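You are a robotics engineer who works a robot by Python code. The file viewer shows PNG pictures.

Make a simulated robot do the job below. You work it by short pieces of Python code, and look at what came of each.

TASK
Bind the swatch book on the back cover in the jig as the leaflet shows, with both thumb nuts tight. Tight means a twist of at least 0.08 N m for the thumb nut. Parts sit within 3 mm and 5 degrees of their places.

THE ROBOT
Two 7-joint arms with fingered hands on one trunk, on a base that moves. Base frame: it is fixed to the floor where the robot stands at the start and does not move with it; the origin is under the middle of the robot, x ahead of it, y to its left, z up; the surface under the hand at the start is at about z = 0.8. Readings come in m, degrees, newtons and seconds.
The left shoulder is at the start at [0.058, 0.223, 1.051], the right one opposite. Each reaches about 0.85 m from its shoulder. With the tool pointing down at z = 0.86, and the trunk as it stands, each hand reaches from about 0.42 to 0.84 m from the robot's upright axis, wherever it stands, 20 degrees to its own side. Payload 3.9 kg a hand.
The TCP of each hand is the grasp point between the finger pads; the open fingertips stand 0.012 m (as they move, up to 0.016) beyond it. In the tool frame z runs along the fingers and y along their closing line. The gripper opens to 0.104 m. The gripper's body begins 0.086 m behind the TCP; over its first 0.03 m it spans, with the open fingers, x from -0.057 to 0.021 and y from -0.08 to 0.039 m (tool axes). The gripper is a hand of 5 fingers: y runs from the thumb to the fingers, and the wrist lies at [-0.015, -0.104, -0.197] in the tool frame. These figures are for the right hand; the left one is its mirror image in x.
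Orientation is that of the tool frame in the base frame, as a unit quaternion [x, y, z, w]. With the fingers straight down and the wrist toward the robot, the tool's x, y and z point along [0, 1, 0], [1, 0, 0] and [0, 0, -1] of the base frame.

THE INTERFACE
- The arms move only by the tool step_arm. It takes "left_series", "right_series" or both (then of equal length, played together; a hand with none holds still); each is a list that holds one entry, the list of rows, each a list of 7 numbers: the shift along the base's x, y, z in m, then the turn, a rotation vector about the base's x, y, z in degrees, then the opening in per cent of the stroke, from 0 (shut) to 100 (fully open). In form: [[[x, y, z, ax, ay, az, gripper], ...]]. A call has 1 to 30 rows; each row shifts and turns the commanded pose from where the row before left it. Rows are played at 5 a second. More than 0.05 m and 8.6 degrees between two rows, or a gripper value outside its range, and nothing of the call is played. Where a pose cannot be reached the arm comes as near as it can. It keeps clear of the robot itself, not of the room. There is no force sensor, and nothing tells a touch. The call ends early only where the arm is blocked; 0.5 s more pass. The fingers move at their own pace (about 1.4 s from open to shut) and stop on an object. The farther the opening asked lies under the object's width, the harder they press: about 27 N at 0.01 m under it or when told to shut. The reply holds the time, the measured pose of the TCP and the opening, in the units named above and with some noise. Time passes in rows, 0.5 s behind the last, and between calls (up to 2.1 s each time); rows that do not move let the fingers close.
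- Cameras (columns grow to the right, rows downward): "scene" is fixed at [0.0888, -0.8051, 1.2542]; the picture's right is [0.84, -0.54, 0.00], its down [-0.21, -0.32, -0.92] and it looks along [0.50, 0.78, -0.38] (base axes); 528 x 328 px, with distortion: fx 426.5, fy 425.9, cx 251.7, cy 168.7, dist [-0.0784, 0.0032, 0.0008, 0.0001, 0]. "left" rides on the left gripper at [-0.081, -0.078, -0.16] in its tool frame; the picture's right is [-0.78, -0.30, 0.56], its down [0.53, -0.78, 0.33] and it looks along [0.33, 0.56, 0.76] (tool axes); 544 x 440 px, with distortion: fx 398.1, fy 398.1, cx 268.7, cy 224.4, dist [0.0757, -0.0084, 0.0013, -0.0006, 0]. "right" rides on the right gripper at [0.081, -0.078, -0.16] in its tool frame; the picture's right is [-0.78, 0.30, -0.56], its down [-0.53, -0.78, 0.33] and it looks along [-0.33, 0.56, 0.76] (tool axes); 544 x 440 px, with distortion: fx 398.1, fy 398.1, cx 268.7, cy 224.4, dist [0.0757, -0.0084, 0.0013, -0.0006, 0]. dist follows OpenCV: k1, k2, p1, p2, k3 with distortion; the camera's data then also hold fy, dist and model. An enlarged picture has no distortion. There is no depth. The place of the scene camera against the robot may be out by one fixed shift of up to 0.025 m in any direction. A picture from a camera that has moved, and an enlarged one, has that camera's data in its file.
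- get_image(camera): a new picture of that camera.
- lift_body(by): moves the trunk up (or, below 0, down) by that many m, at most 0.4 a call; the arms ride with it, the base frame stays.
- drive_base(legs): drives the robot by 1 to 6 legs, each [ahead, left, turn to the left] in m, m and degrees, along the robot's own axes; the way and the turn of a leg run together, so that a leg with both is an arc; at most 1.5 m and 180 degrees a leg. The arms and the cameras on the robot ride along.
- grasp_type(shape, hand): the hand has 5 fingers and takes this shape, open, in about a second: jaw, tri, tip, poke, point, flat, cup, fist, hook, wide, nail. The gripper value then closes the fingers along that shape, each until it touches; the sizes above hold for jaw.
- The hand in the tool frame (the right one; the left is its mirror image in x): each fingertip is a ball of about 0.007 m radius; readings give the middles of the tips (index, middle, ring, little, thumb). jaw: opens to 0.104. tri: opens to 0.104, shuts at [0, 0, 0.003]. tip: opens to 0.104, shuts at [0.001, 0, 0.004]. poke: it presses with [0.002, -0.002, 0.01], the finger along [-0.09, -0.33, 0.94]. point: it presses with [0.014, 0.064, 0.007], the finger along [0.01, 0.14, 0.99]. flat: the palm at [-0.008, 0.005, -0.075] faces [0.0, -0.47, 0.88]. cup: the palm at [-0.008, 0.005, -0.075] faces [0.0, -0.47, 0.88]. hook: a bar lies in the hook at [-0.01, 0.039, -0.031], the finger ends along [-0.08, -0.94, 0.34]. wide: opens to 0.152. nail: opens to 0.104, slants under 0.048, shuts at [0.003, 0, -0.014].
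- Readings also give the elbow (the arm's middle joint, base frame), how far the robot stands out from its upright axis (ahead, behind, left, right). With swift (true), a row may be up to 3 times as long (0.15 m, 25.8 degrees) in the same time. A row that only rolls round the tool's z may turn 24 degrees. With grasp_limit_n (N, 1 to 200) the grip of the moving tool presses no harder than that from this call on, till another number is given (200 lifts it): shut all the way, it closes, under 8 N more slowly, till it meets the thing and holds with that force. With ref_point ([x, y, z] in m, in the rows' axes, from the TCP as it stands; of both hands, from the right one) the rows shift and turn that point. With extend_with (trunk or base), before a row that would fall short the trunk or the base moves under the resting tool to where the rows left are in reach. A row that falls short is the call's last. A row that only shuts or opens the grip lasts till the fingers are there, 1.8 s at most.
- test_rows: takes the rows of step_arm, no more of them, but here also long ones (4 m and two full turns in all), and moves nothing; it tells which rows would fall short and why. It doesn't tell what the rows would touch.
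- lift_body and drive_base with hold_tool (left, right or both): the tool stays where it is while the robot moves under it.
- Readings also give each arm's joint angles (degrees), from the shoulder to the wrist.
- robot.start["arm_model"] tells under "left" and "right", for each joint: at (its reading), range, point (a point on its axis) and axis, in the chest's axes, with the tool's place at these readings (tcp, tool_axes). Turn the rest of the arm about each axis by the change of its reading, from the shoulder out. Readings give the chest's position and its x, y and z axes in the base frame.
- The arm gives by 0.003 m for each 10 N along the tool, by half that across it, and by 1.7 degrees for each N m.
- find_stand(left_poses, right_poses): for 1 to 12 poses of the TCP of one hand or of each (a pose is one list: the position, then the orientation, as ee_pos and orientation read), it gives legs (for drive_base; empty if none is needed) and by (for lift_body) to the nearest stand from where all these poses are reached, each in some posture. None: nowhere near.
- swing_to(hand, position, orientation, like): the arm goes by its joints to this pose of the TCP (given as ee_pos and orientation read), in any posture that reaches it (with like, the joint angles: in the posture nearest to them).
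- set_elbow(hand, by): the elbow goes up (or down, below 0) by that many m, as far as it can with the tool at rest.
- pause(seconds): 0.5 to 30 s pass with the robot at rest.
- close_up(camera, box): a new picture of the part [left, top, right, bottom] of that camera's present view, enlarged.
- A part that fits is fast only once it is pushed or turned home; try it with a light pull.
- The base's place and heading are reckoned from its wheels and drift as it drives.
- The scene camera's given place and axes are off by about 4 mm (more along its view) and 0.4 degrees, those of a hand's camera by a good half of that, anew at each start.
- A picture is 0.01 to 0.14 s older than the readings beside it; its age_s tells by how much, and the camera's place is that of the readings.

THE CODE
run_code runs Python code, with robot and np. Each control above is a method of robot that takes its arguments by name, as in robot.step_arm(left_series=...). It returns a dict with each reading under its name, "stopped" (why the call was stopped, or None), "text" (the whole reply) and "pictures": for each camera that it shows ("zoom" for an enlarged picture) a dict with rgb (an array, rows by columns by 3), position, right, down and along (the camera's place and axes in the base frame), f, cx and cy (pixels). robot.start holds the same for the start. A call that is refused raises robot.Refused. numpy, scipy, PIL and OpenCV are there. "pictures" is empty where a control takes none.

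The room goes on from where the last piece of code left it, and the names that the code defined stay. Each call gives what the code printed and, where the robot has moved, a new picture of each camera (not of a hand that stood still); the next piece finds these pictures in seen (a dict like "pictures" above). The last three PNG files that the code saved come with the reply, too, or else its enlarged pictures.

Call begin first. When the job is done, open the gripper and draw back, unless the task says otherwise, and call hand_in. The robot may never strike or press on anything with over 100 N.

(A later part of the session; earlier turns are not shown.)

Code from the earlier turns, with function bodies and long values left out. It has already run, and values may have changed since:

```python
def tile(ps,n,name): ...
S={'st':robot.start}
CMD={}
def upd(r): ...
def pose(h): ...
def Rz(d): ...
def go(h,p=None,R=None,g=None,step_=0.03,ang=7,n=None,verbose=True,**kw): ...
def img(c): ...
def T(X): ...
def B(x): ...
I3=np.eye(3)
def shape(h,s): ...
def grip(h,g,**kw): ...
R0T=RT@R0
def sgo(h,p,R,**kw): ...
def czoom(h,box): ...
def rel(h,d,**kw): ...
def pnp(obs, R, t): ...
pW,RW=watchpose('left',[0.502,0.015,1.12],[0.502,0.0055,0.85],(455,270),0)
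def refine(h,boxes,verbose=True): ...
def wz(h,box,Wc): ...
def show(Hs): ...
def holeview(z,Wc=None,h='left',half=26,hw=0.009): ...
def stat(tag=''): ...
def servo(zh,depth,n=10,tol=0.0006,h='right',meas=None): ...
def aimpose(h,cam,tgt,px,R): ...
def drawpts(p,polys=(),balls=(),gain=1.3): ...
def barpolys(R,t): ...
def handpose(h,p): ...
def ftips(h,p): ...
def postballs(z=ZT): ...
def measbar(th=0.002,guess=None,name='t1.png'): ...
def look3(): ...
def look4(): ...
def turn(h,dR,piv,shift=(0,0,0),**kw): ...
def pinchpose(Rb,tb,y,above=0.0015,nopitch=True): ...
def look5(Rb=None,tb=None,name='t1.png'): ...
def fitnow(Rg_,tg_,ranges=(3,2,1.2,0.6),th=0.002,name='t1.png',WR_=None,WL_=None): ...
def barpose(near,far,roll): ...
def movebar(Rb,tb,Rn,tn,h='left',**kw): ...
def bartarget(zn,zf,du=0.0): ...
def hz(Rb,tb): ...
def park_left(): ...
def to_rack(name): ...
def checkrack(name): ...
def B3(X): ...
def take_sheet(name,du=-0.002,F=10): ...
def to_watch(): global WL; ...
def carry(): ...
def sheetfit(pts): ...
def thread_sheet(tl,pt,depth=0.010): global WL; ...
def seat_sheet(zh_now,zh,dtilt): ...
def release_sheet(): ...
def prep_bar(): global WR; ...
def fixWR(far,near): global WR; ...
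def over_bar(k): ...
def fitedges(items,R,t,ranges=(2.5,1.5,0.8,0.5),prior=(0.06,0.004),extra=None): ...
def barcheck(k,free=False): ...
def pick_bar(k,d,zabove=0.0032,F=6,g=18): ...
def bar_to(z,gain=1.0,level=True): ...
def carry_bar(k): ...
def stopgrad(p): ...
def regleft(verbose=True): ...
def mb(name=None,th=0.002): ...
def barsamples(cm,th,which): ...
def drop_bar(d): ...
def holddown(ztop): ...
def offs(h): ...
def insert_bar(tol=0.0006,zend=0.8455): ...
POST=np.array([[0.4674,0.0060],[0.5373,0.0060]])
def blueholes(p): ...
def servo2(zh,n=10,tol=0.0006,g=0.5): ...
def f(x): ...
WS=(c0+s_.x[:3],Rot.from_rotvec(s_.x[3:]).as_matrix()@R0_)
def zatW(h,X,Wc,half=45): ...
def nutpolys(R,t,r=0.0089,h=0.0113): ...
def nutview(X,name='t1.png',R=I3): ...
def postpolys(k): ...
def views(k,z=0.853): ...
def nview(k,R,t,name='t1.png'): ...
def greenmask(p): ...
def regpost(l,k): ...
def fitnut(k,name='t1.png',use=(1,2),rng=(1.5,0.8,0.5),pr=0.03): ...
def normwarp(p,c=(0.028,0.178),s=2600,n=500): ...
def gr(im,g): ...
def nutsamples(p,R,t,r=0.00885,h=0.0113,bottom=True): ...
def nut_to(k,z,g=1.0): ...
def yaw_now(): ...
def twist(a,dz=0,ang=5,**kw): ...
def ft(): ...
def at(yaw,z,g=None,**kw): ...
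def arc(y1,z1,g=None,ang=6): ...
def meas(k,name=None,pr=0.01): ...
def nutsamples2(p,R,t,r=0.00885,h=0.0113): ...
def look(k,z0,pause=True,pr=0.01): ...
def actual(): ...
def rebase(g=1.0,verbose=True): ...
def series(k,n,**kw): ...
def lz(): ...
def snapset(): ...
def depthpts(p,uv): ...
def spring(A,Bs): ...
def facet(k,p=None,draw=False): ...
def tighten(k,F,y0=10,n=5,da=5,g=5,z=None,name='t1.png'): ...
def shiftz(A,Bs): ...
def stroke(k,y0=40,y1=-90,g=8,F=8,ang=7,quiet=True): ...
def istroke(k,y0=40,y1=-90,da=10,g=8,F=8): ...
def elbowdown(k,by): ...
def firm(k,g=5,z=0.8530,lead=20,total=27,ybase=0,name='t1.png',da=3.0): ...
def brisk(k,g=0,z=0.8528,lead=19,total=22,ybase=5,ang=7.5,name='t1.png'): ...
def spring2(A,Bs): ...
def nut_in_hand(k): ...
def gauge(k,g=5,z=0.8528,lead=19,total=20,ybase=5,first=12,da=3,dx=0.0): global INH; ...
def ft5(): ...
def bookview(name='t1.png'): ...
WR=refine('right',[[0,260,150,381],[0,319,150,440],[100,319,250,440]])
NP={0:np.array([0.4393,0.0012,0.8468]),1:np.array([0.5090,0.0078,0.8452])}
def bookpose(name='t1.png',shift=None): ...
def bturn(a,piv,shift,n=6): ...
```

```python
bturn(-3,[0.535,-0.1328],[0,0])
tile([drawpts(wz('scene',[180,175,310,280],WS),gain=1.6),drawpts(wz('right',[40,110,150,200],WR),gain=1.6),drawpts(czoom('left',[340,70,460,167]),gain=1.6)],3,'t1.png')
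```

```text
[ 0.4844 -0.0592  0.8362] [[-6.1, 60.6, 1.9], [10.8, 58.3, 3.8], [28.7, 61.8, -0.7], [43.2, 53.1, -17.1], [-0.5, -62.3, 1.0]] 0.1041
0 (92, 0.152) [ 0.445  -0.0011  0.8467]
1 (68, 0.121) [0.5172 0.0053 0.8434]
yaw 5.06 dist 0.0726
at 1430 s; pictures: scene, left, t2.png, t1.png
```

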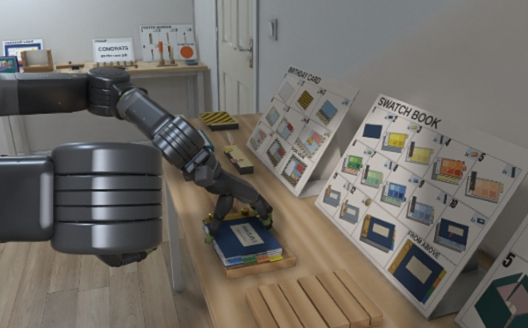

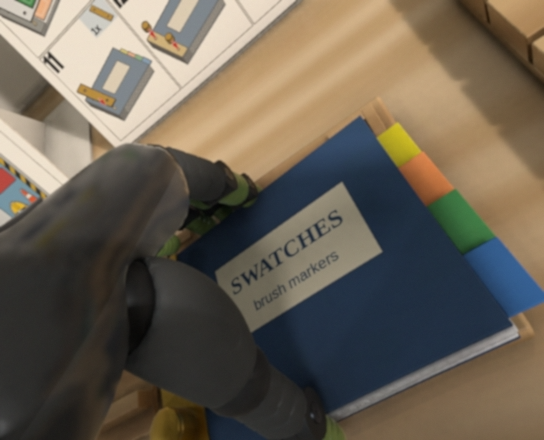

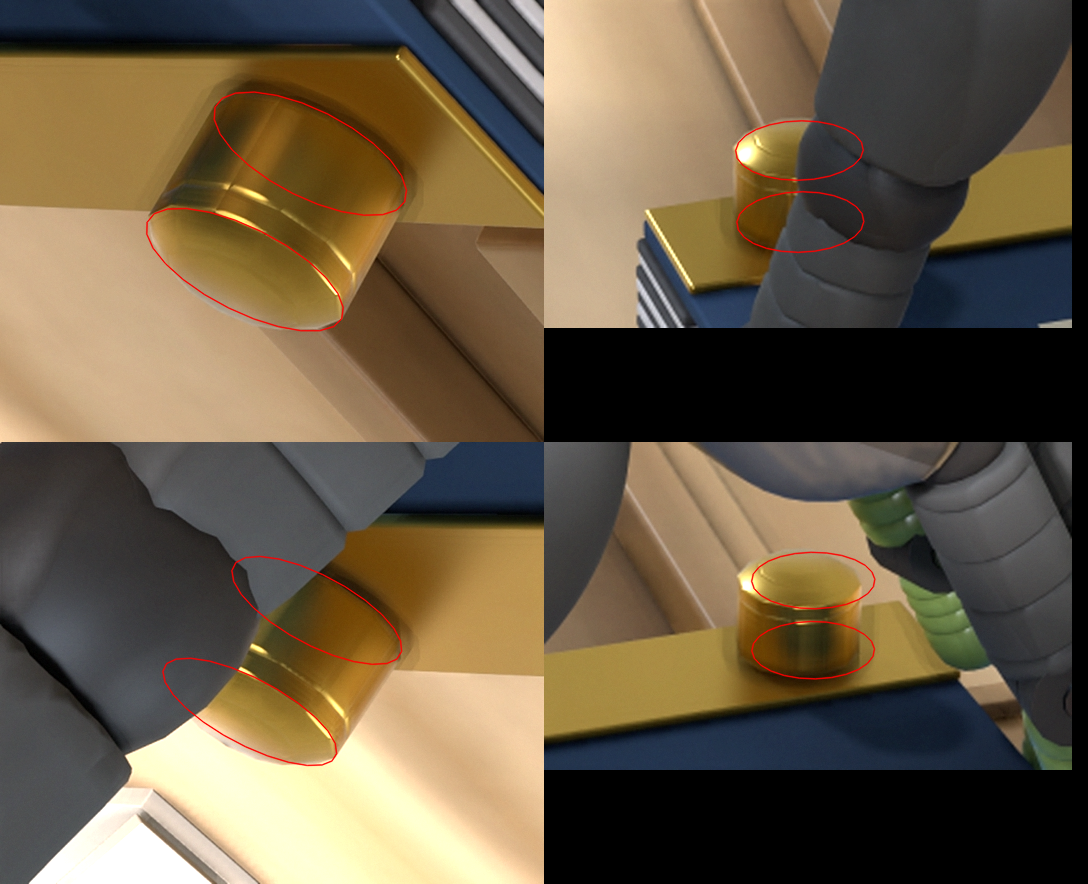

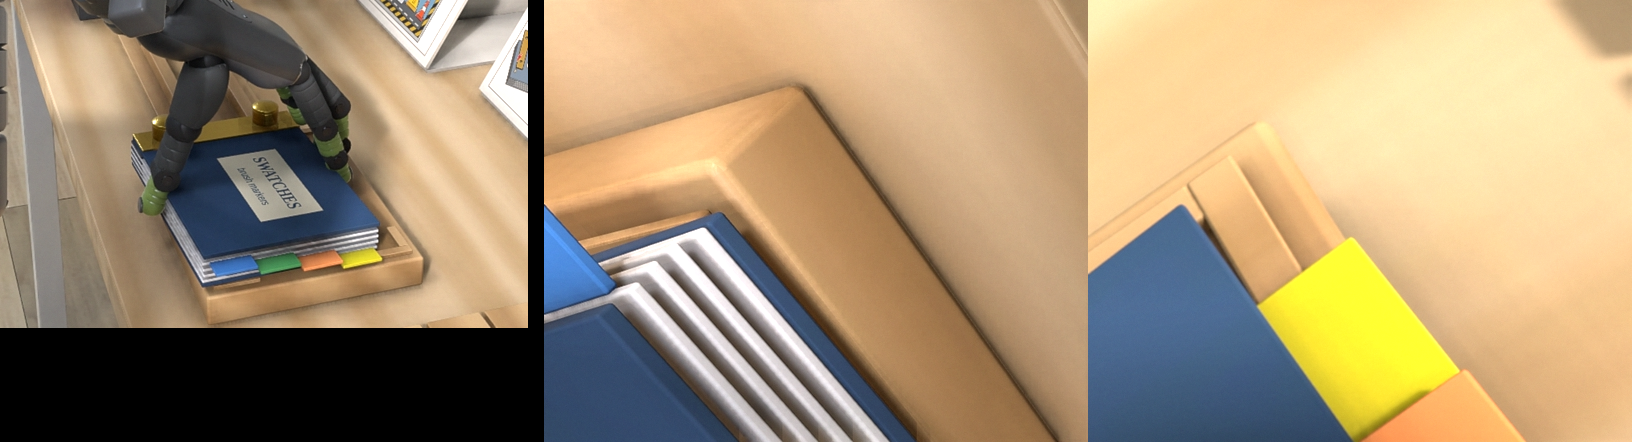

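```python
NP[1][:]=[0.5148,0.004,0.8447];NP[0][:]=[0.445,-0.0012,0.8467]
def bturn(a,piv,shift,n=6,fr=0.8):
    turn('left',Rz(a),[*piv,0.83],[*shift,0],n=n,verbose=False);upd(robot.pause(seconds=0.5));print(T(actual()),ft5(),S['st']['left_opening'])
    Rr=Rz(a*fr)[:2,:2]
    for k in (0,1): NP[k][:2]=np.array(piv)+Rr@(NP[k][:2]-piv)+np.array(shift)*fr
    bookpose('t2.png')
    tile([drawpts(wz('scene',[180,175,310,280],WS),gain=1.6),drawpts(wz('right',[40,110,150,200],WR),gain=1.6),drawpts(czoom('left',[320,70,440,167]),gain=1.6)],3,'t1.png')
bturn(-3,[0.535,-0.1328],[0,-0.0005])
```

```text
[ 0.4866 -0.0554  0.8373] [[-5.8, 62.8, 1.5], [10.6, 59.2, 3.9], [28.7, 61.8, -0.7], [42.7, 53.7, -17.0], [-0.5, -64.3, 0.2]] 0.1044
0 (86, 0.096) [0.4501 0.0016 0.847 ]
1 (80, 0.123) [0.52   0.0035 0.8447]
yaw 1.57 dist 0.07
at 1432 s; pictures: scene, left, t2.png, t1.png
```

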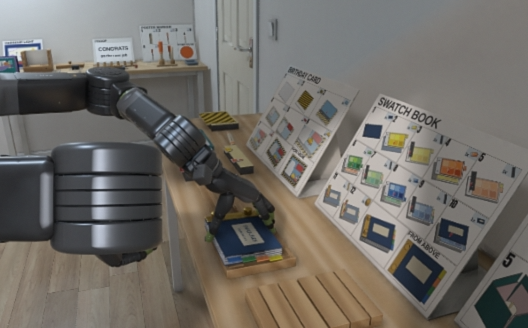

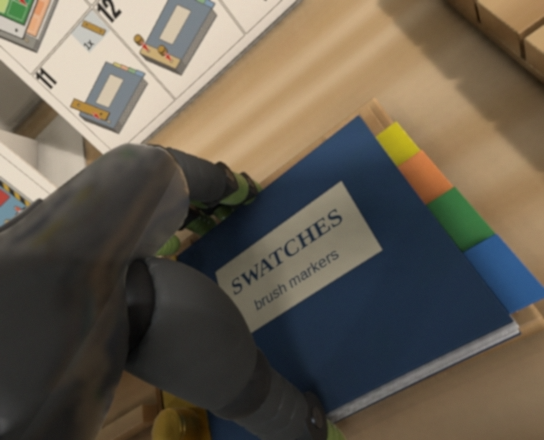

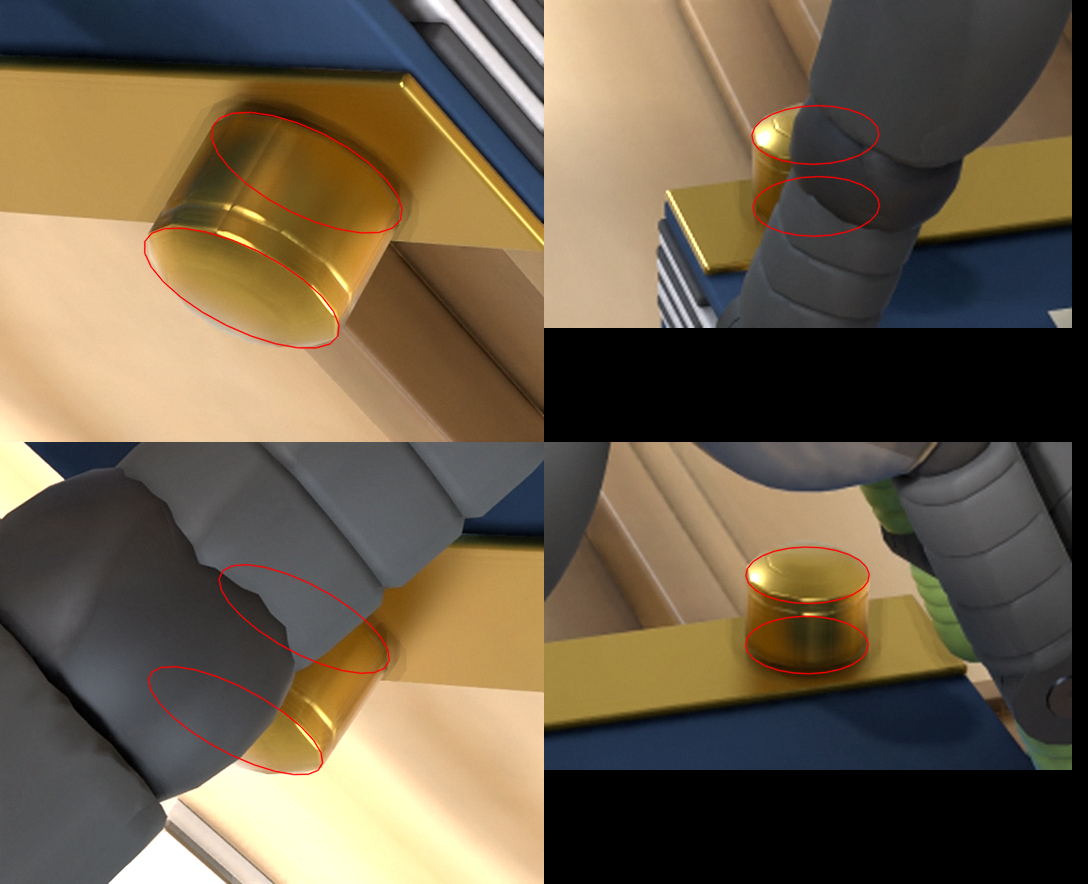

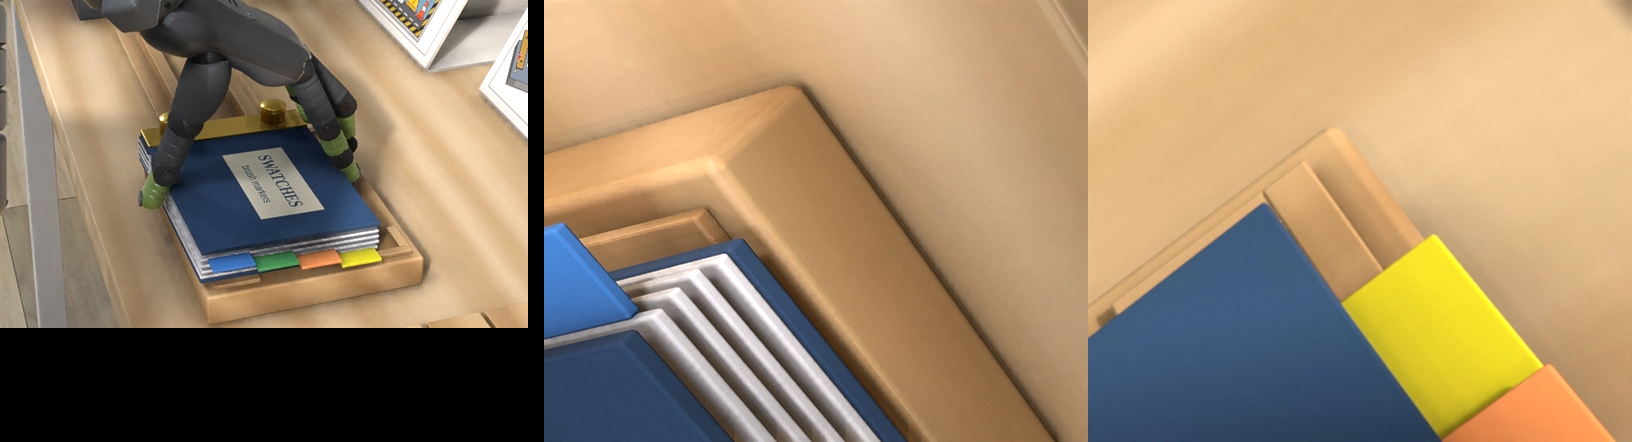

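```python
bturn(-1.8,[0.535,-0.1328],[0.007,0.0003],n=8,fr=0.9)
```

```text
[ 0.4972 -0.054   0.8362] [[-5.9, 58.2, 2.6], [11.0, 56.1, 4.2], [28.0, 57.4, -0.3], [43.1, 52.2, -17.0], [-1.1, -61.3, 1.5]] 0.1043
0 (84, 0.083) [0.4598 0.0046 0.8465]
1 (80, 0.13) [0.5298 0.0044 0.8444]
yaw -0.12 dist 0.07
at 1435 s; pictures: scene, left, t2.png, t1.png
```

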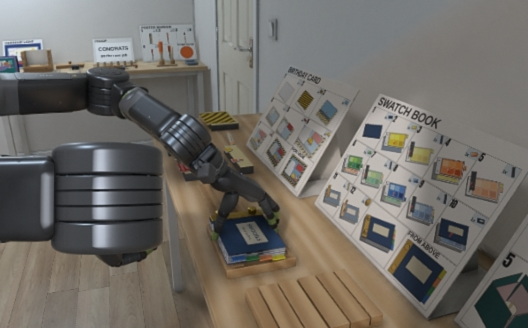

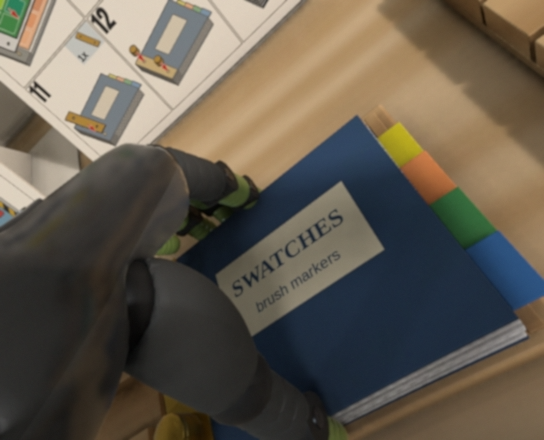

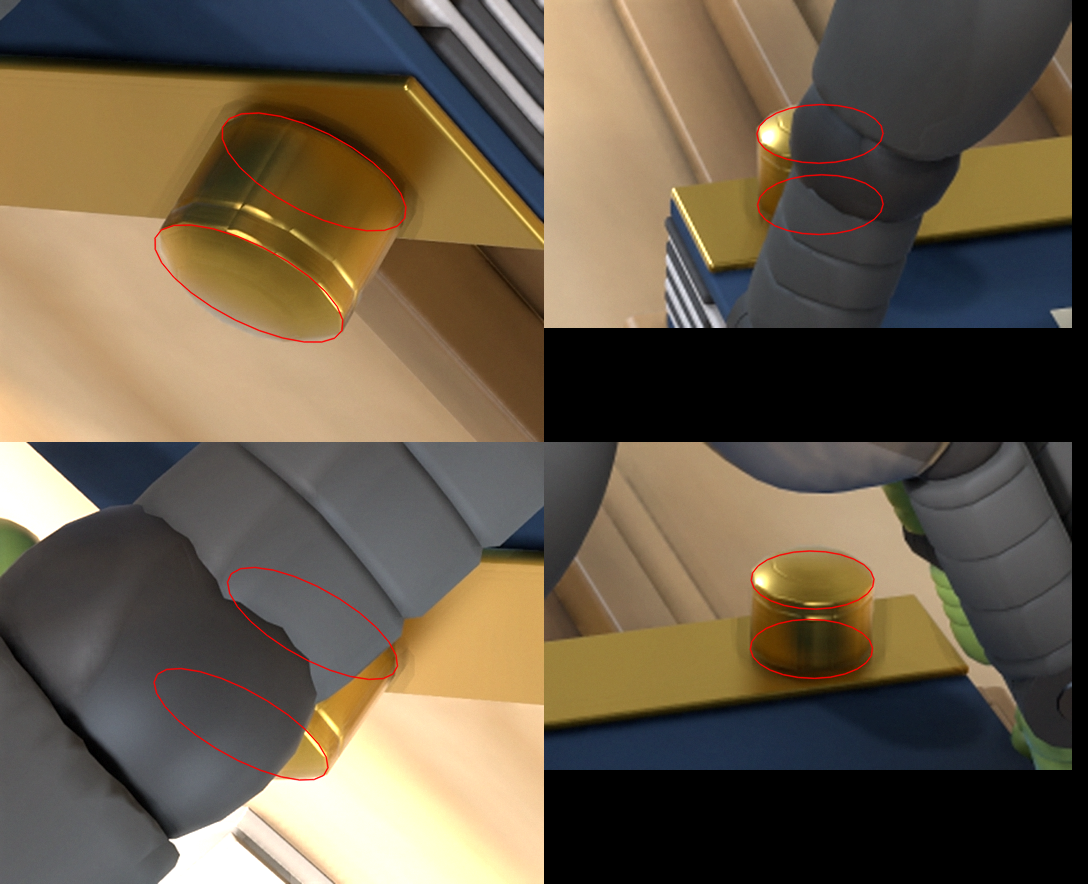

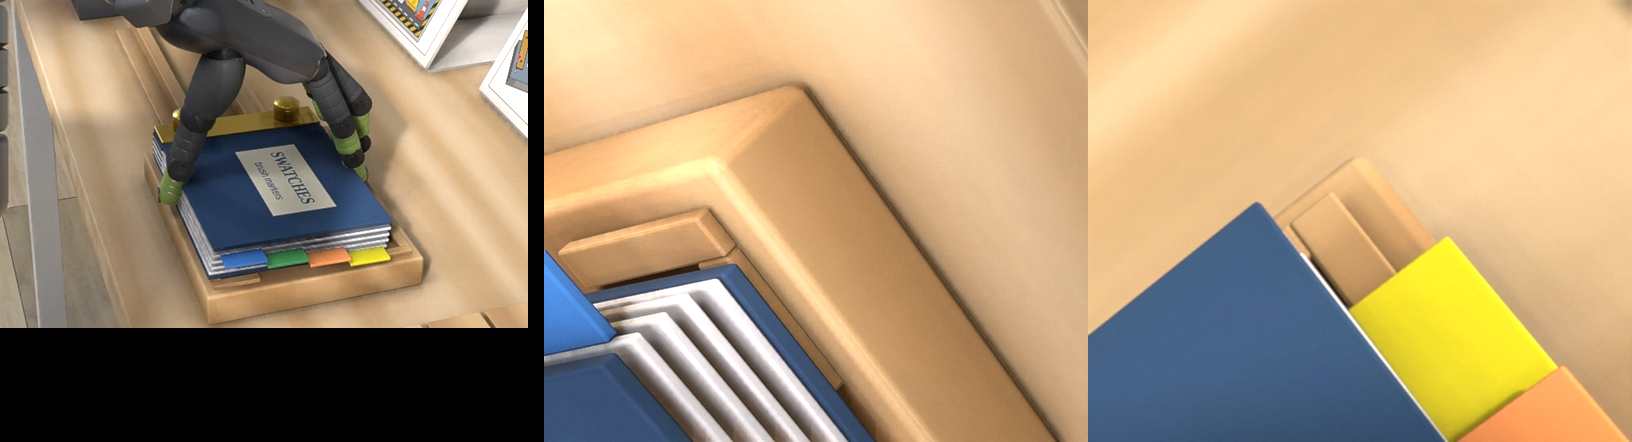

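```python
rel('left',[0.0075,0,0],n=8,verbose=False);upd(robot.pause(seconds=0.5));print(T(actual()),ft5())
i1=drawpts(wz('right',[40,110,150,200],WR),gain=1.6)
grip('left',82);upd(robot.pause(seconds=0.6))
NP[0][:]=[0.4665,0.0045,0.8450];NP[1][:]=[0.5365,0.0045,0.8446]
rel('left',[0,0,0.06],step_=0.008,verbose=False);upd(robot.pause(seconds=0.5))
bookpose('t2.png')
tile([i1,drawpts(wz('right',[40,110,150,200],WR),gain=1.6),drawpts(wz('right',[140,250,250,340],WR),gain=1.6),drawpts(wz('scene',[200,195,310,280],WS),gain=1.6)],2,'t1.png')
```

```text
[ 0.5045 -0.0531  0.8357] [[-5.8, 63.4, 1.3], [11.4, 58.4, 3.8], [28.3, 58.6, 0.6], [43.0, 53.9, -18.5], [-1.8, -65.4, -0.8]]
0 (124, 0.097) [0.467  0.0048 0.8441]
1 (109, 0.118) [0.5372 0.0051 0.8441]
yaw 0.25 dist 0.0702
at 1442 s; pictures: scene, left, t2.png, t1.png
```

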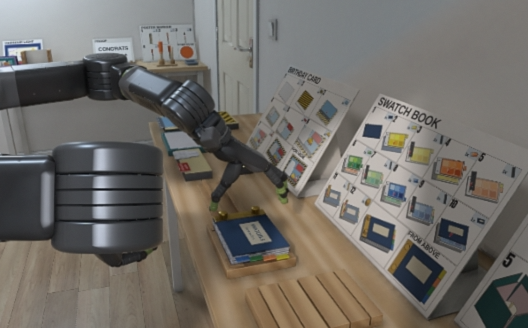

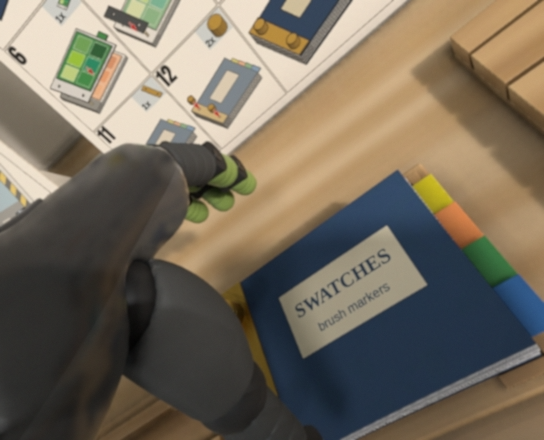

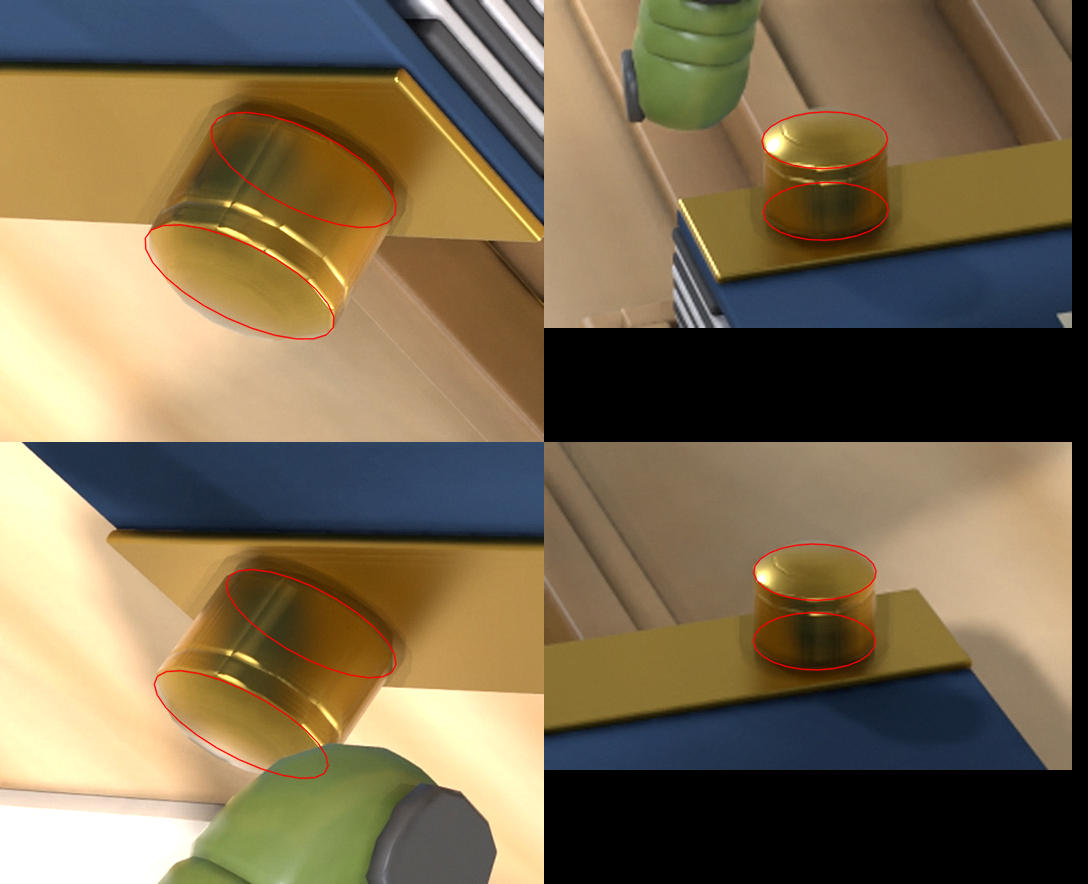

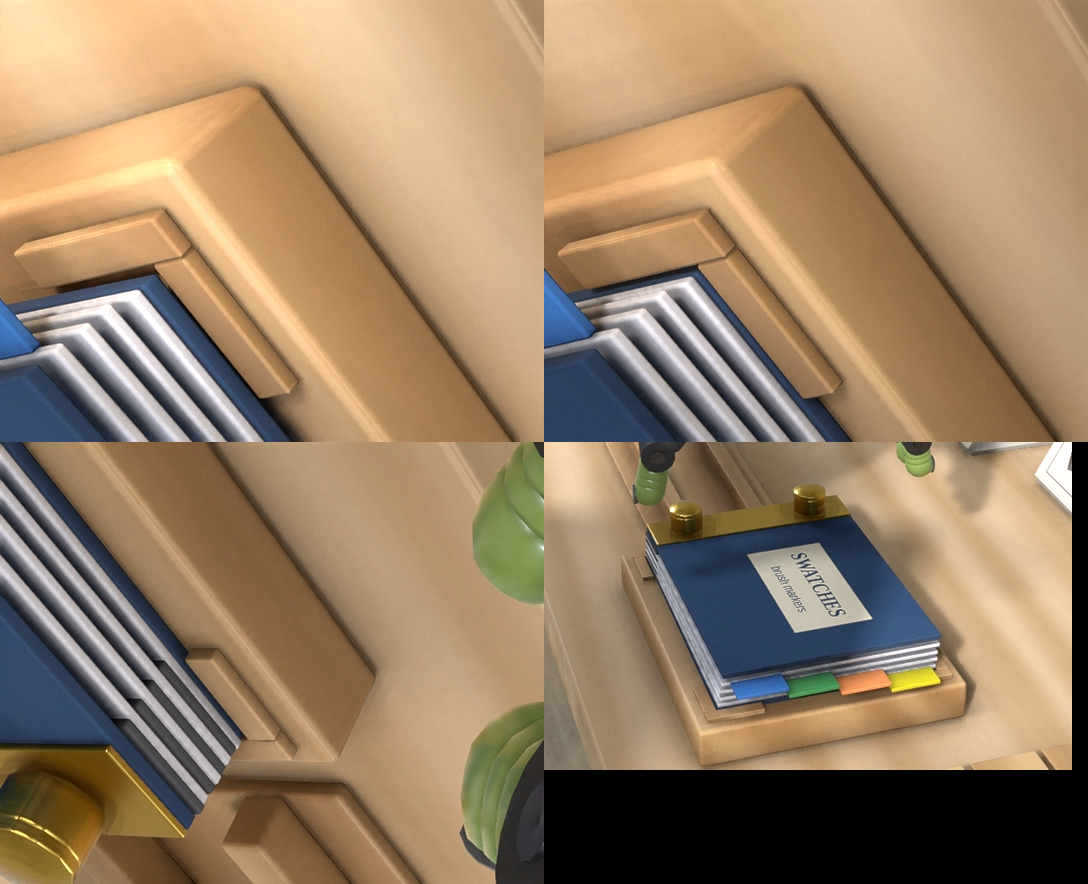

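```python
rel('left',[0,0.02,0.04],verbose=False)
shape('left','tri');grip('left',26,grasp_limit_n=200)
POST[:]=[[0.4670,0.0057],[0.5371,0.0059]];ZB={0:0.8444,1:0.8444}
PIV=np.array([0.4670,0.0040])
sgo('left',B([0.4655,0.004,0.90]),Rz(-10)@R0T)
upd(robot.set_elbow(hand='left',by=-0.03));upd(robot.pause(seconds=0.5));CMD['left']=(CMD['left'][0],pose('left')[1]);rebase();go('left',None,Rz(-10)@R0T,verbose=False)
at(-10,0.868,step_=0.008);upd(robot.pause(seconds=0.5));rebase(0.7);at(-10,0.858,step_=0.004);upd(robot.pause(seconds=0.5))
ph0,im0=facet(0,draw=True);print('near',ph0,T(actual()))
at(-10,0.88,step_=0.008);PIV=np.array([0.5371,0.0038]);at(-10,0.88,step_=0.015);at(-10,0.866,step_=0.006);upd(robot.pause(seconds=0.5));rebase(0.6);at(-10,0.857,step_=0.004);upd(robot.pause(seconds=0.5))
ph1,im1=facet(1,draw=True);print('far',ph1,T(actual()),nut_in_hand(1))
tile([im0,im1,drawpts(zatW('scene',B([*POST[1],0.845]),WS,24),gain=1.8)],3,'t1.png')
```

```text
left at [ 0.4529 -0.1154  0.9022] err [0.0022 0.0012 0.0022] [ 0.2 -0.3  0.1] open 0.0266 q [97.2, 35.8, -92.8, 103.1, 57.4, -69.4, 64.3]
rebase [ 1.9  1.6 -1.5] elbow z 1.0923
rebase [-0.5  0.1  0.8] elbow z 1.0699
near 21.734603697362267 [0.4657 0.005  0.8625]
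rebase [-1.3 -0.7  0.5] elbow z 1.0725
far 17.813262942605192 [0.5354 0.0043 0.8618] [ 0.0018  0.0004 -0.0179]
at 1457 s; pictures: scene, left, t1.png
```

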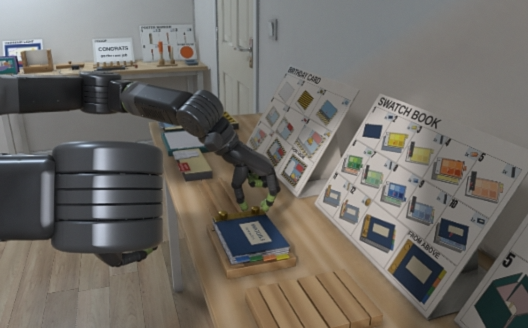

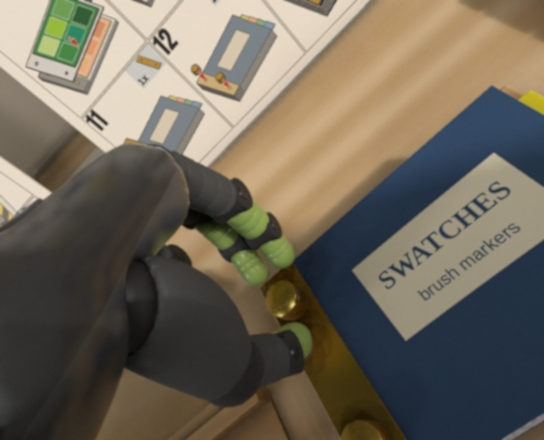

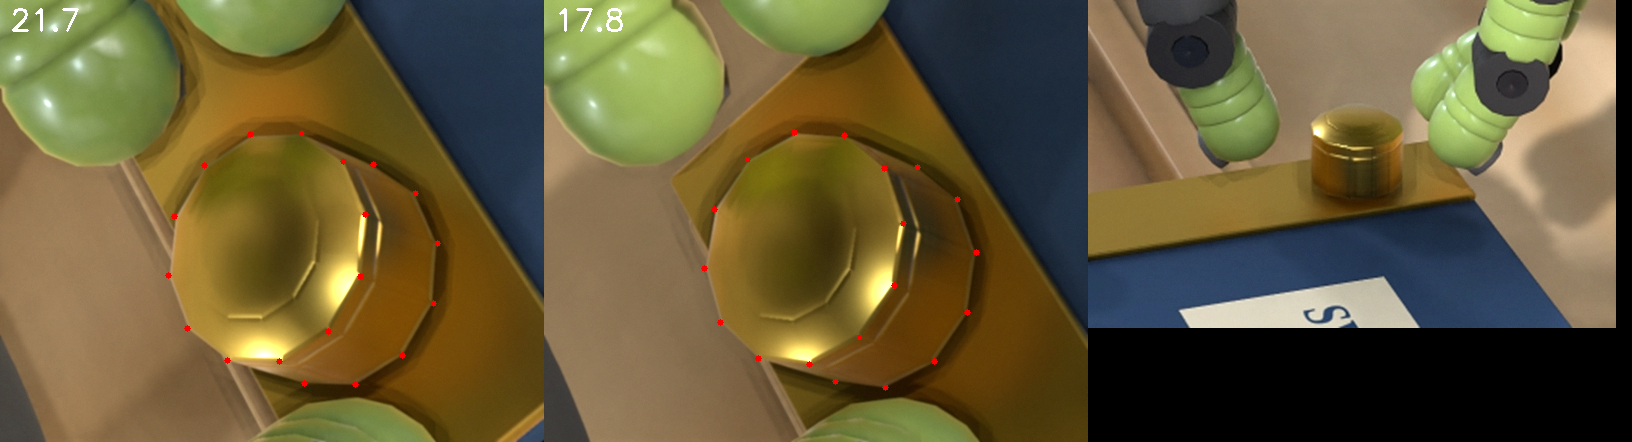

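```python
G1=gauge(1,g=5,total=21,ybase=0)
tile(G1,3,'t1.png')
```

```text
[(12, np.float64(16.7), -3.0), (15, np.float64(17.6), -3.0), (18, np.float64(18.2), -3.0), (21, np.float64(17.6), -0.3)]
spring rot [-0.084  0.07  -0.233] +- 0.001 shift mm [-0.2  -0.11 -0.39] [70, 63, 2, 4] 0.01
g 5 tips [[-7.8, 11.5, 3.7], [9.2, 11.3, 3.6], [-0.3, -12.4, 2.3]] phase [18.1 17.4 16.8] lead -1.6 r mm [ 1.1 -1.4] F [-1.3 -0.7] tau tcp -0.137  side -0.003  nut -0.134
at 1469 s; pictures: scene, left, t1.png
```

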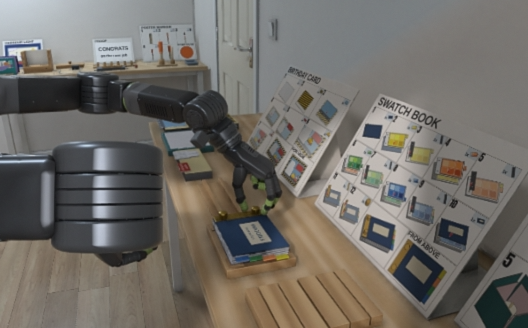

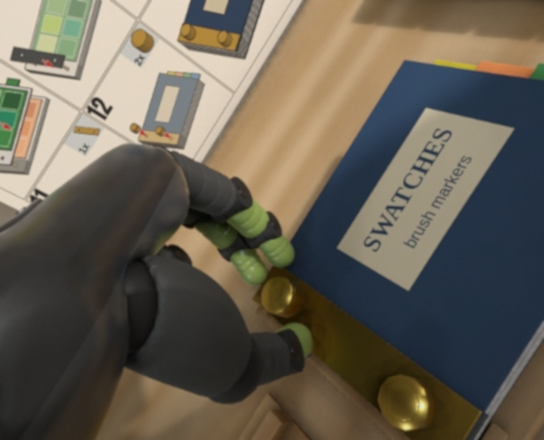

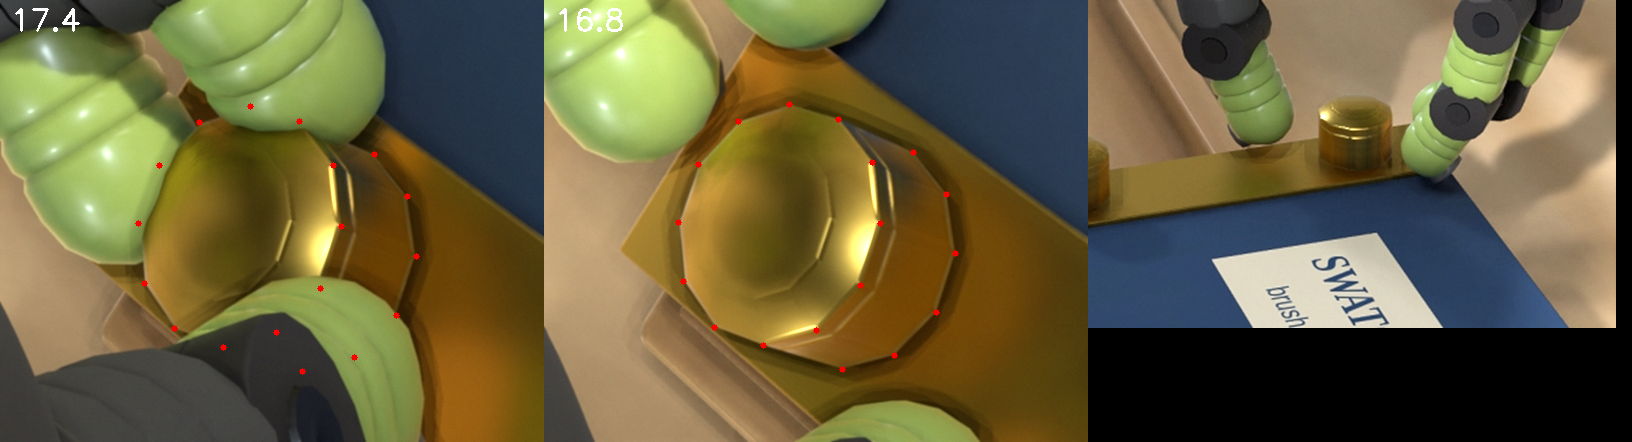

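```python
at(yaw_now(),0.88,step_=0.008);PIV=np.array([0.4668,0.0038]);at(-10,0.88,step_=0.015);at(-10,0.866,step_=0.006);upd(robot.pause(seconds=0.5));rebase(0.6);at(-10,0.857,step_=0.004);upd(robot.pause(seconds=0.5))
print(facet(0),T(actual()),nut_in_hand(0))
G1=gauge(0,g=5,total=18,ybase=0)
tile(G1,3,'t1.png')
```

```text
rebase [ 1.   0.7 -0.3] elbow z 1.0726
21.80117311426384 [0.4649 0.0061 0.8601] [ 0.0024 -0.0007 -0.0163]
[(12, np.float64(22.9), -2.8), (15, np.float64(22.3), -2.8), (18, np.float64(22.3), -2.3)]
spring rot [-0.013  0.023 -0.117] +- 0.001 shift mm [ 0.13 -0.69  0.26] [78, 48, 2, 5, 3] 0.02
g 5 tips [[-8.9, 13.1, 4.3], [9.0, 12.3, 3.9], [-2.2, -11.9, 2.9]] phase [22.6 22.3 21.9] lead 0.5 r mm [ 3.1 -1.4] F [ 0.9 -4.6] tau tcp -0.069  side -0.013  nut -0.056
at 1485 s; pictures: scene, left, t1.png
```

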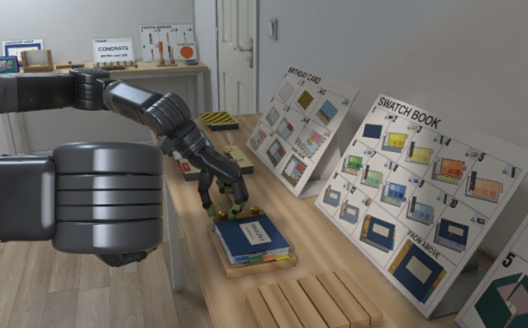

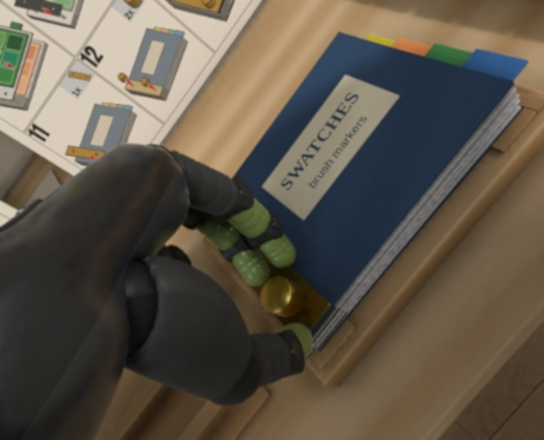

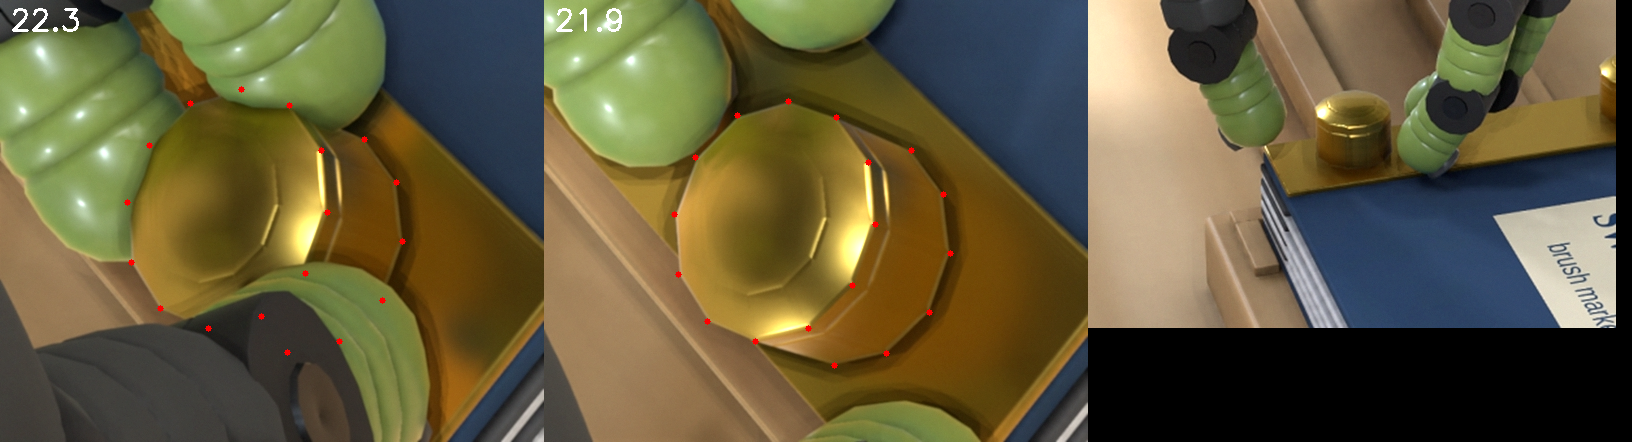

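```python
r=rel('left',[0,0,0.06],step_=0.01)
```

```text
left at [ 0.4523 -0.1149  0.9167] err [0.0016 0.0011 0.0039] [-0.2  0.1 -0.1] open 0.0258 q [93.2, 38.2, -85.7, 101.9, 62.9, -66.0, 46.4]
at 1487 s; pictures: scene, left
```

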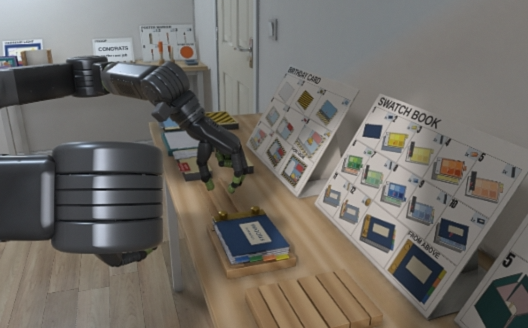

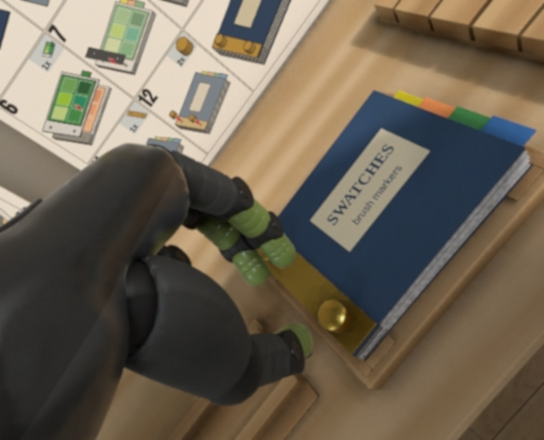

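```python
sgo('left',pW+B([-0.02,-0.085,0.05]),RW)
robot.pause(seconds=1.0)
WT=bookview('t1.png')
print(T(WT[0]))
```

```text
left at [ 0.4906 -0.1301  0.9921] err [-0.0012  0.0021  0.0028] [-0.2 -0.   0.1] open 0.0258 q [102.8, 22.9, -82.7, 71.8, 80.5, -85.9, 49.8]
[ 0.4813 -0.0663  1.1691]
at 1490 s; pictures: scene, left, t1.png
```

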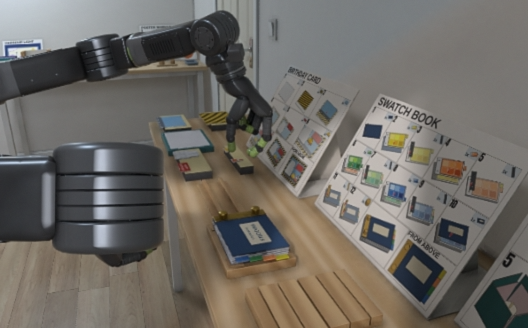

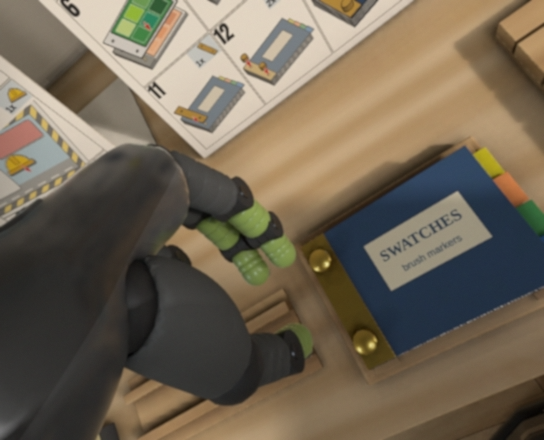

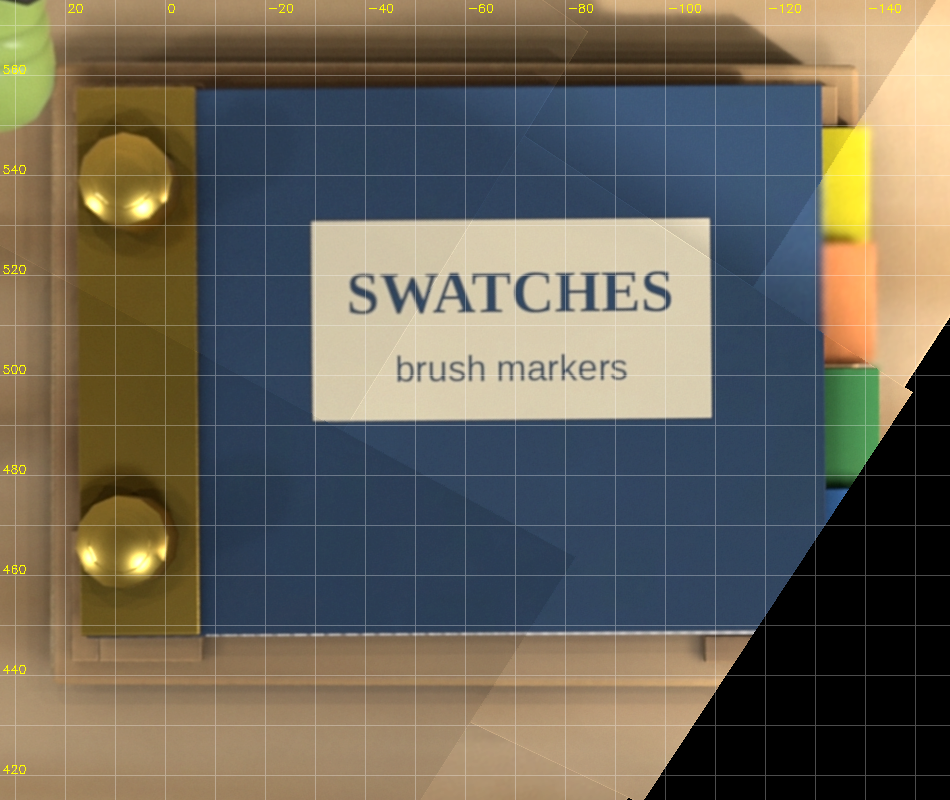

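```python
from PIL import Image
z1=czoom('scene',[310,90,500,320])
z2=czoom('scene',[205,195,305,285])
p=img('right')
print(p['rgb'].shape)
Image.fromarray(z1['rgb']).save('a1.png');Image.fromarray(z2['rgb']).save('a2.png');Image.fromarray(p['rgb']).save('a3.png')
```

```text
(440, 544, 3)
at 1490 s; pictures: a1.png, a2.png, a3.png
```

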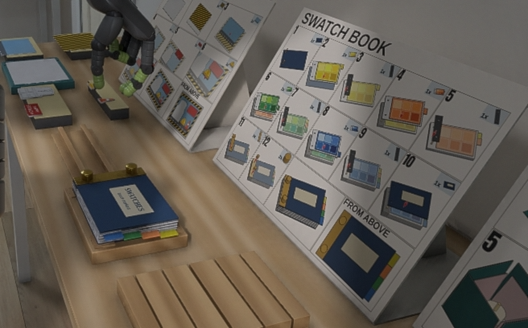

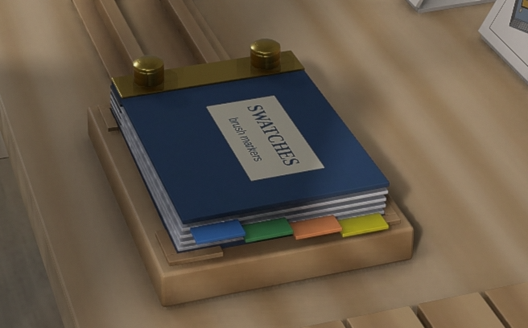

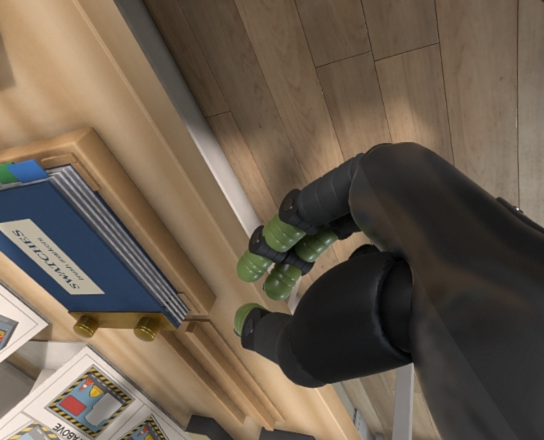

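```python
z1=czoom('right',[60,270,200,360]);z2=czoom('right',[0,130,140,243]);z3=czoom('scene',[385,235,460,310])
def sv(z,n,rot=0,g=1.4):
    im=Image.fromarray(np.clip(z['rgb']*g,0,255).astype(np.uint8)).rotate(rot,expand=True);im=im.resize((int(im.width*1.6),int(im.height*1.6)),Image.LANCZOS);im.save(n)
sv(z1,'a1.png',180);sv(z2,'a2.png',180);sv(z3,'a3.png')
```

```text
at 1490 s; pictures: a1.png, a2.png, a3.png
```

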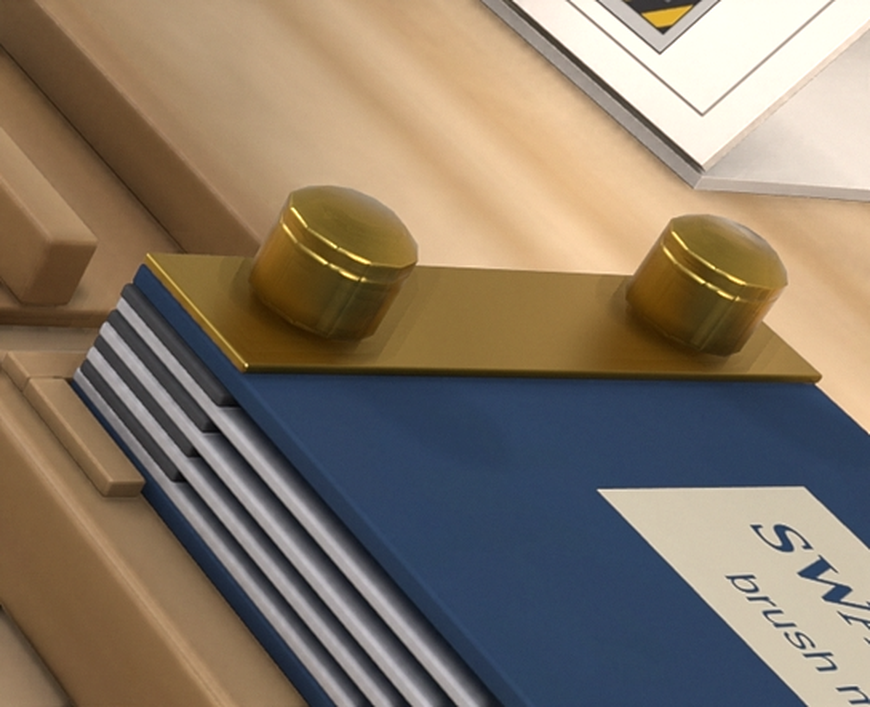

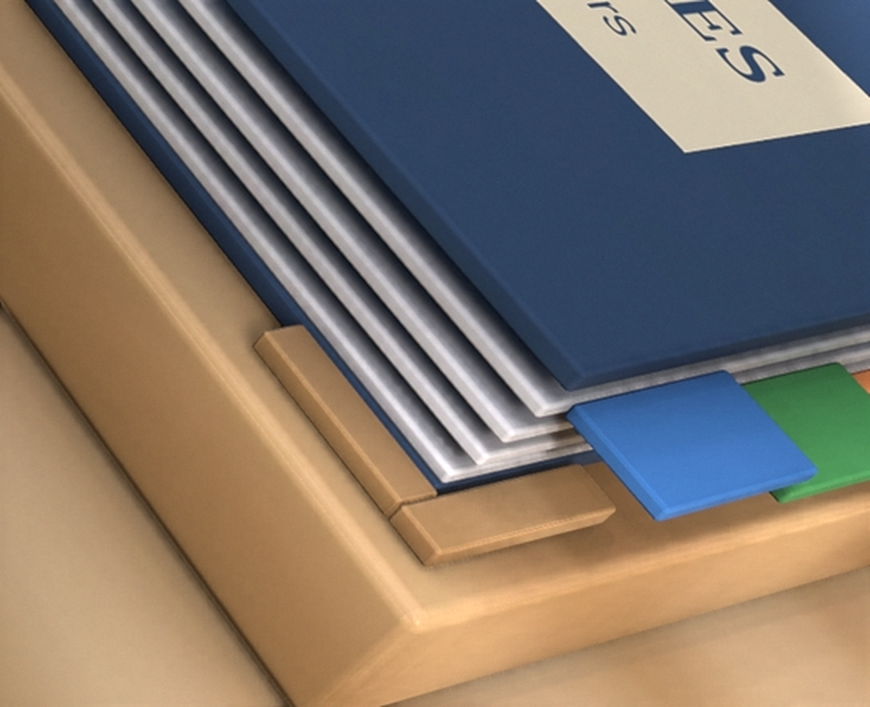

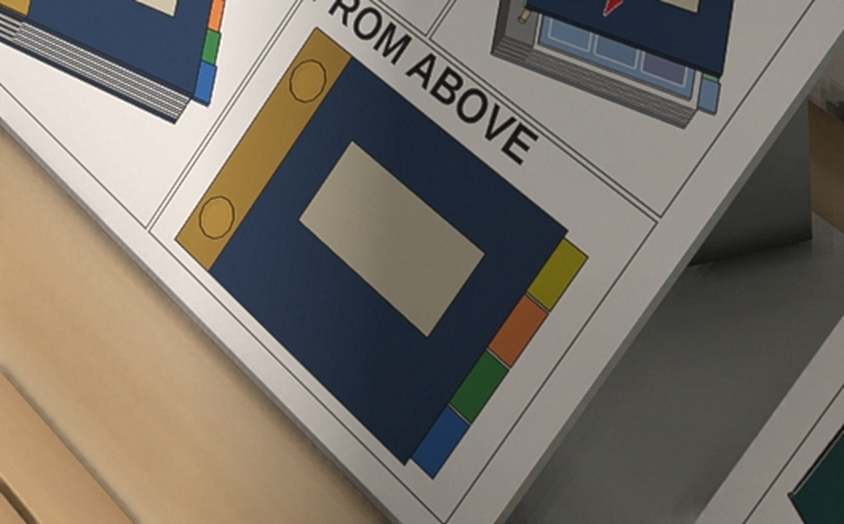

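```python
print(pose('right')[0],T(pose('right')[0]),T(pose('left')[0]))
pr,Rr=CMD.get('right') or pose('right')
sgo('right',pr+B([-0.01,-0.06,0.10]),Rr)
pl,Rl=CMD.get('left') or pose('left')
sgo('left',pl+B([-0.09,0.12,0.02]),Rl)
go('left',g=100,n=6);go('right',g=100,n=6)
robot.pause(seconds=2)
a=robot.start['pictures']['scene']['rgb'];b=img('scene')['rgb']
Image.fromarray(np.vstack([a,b])).resize((1056,1312),Image.LANCZOS).save('a1.png')
```

```text
[ 0.2883 -0.1505  0.8787] [ 0.3174 -0.0708  0.8787] [0.5076 0.0013 0.9921]
TEST: right hand would fall short: row 3, 4 (row 3: joint 4 at its end (1 is at the shoulder); short by 0.011 m and 0.0 degrees; the last pose is in reach with the trunk moved by 0.05 m; with extend_with the robot looks for a place from which the rows are in reach)
right fingertips at the last pose, as now bent (base frame): [[0.268, -0.217, 0.967], [0.264, -0.201, 0.966], [0.204, -0.196, 0.989], [0.196
left at [0.4353 0.0076 1.0134] err [-0.0006  0.0006  0.0041] [-0.2 -0.   0.1] open 0.0258 q [103.0, 48.3, -78.4, 98.6, 84.4, -90.7, 50.9]
left at [0.4356 0.0072 1.0134] err [-0.0003  0.0002  0.0041] [-0.2 -0.   0.1] open 0.1032 q [103.0, 48.2, -78.4, 98.5, 84.4, -90.8, 50.8]
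right at [ 0.2894 -0.1523  0.8774] err [0.0003 0.0012 0.0011] [-0.4 -0.4 -0.2] open 0.0981 q [96.5, 18.3, -116.2, 134.6, 25.0, -80.2, -80.0]
at 1499 s; pictures: scene, right, left, a1.png
```

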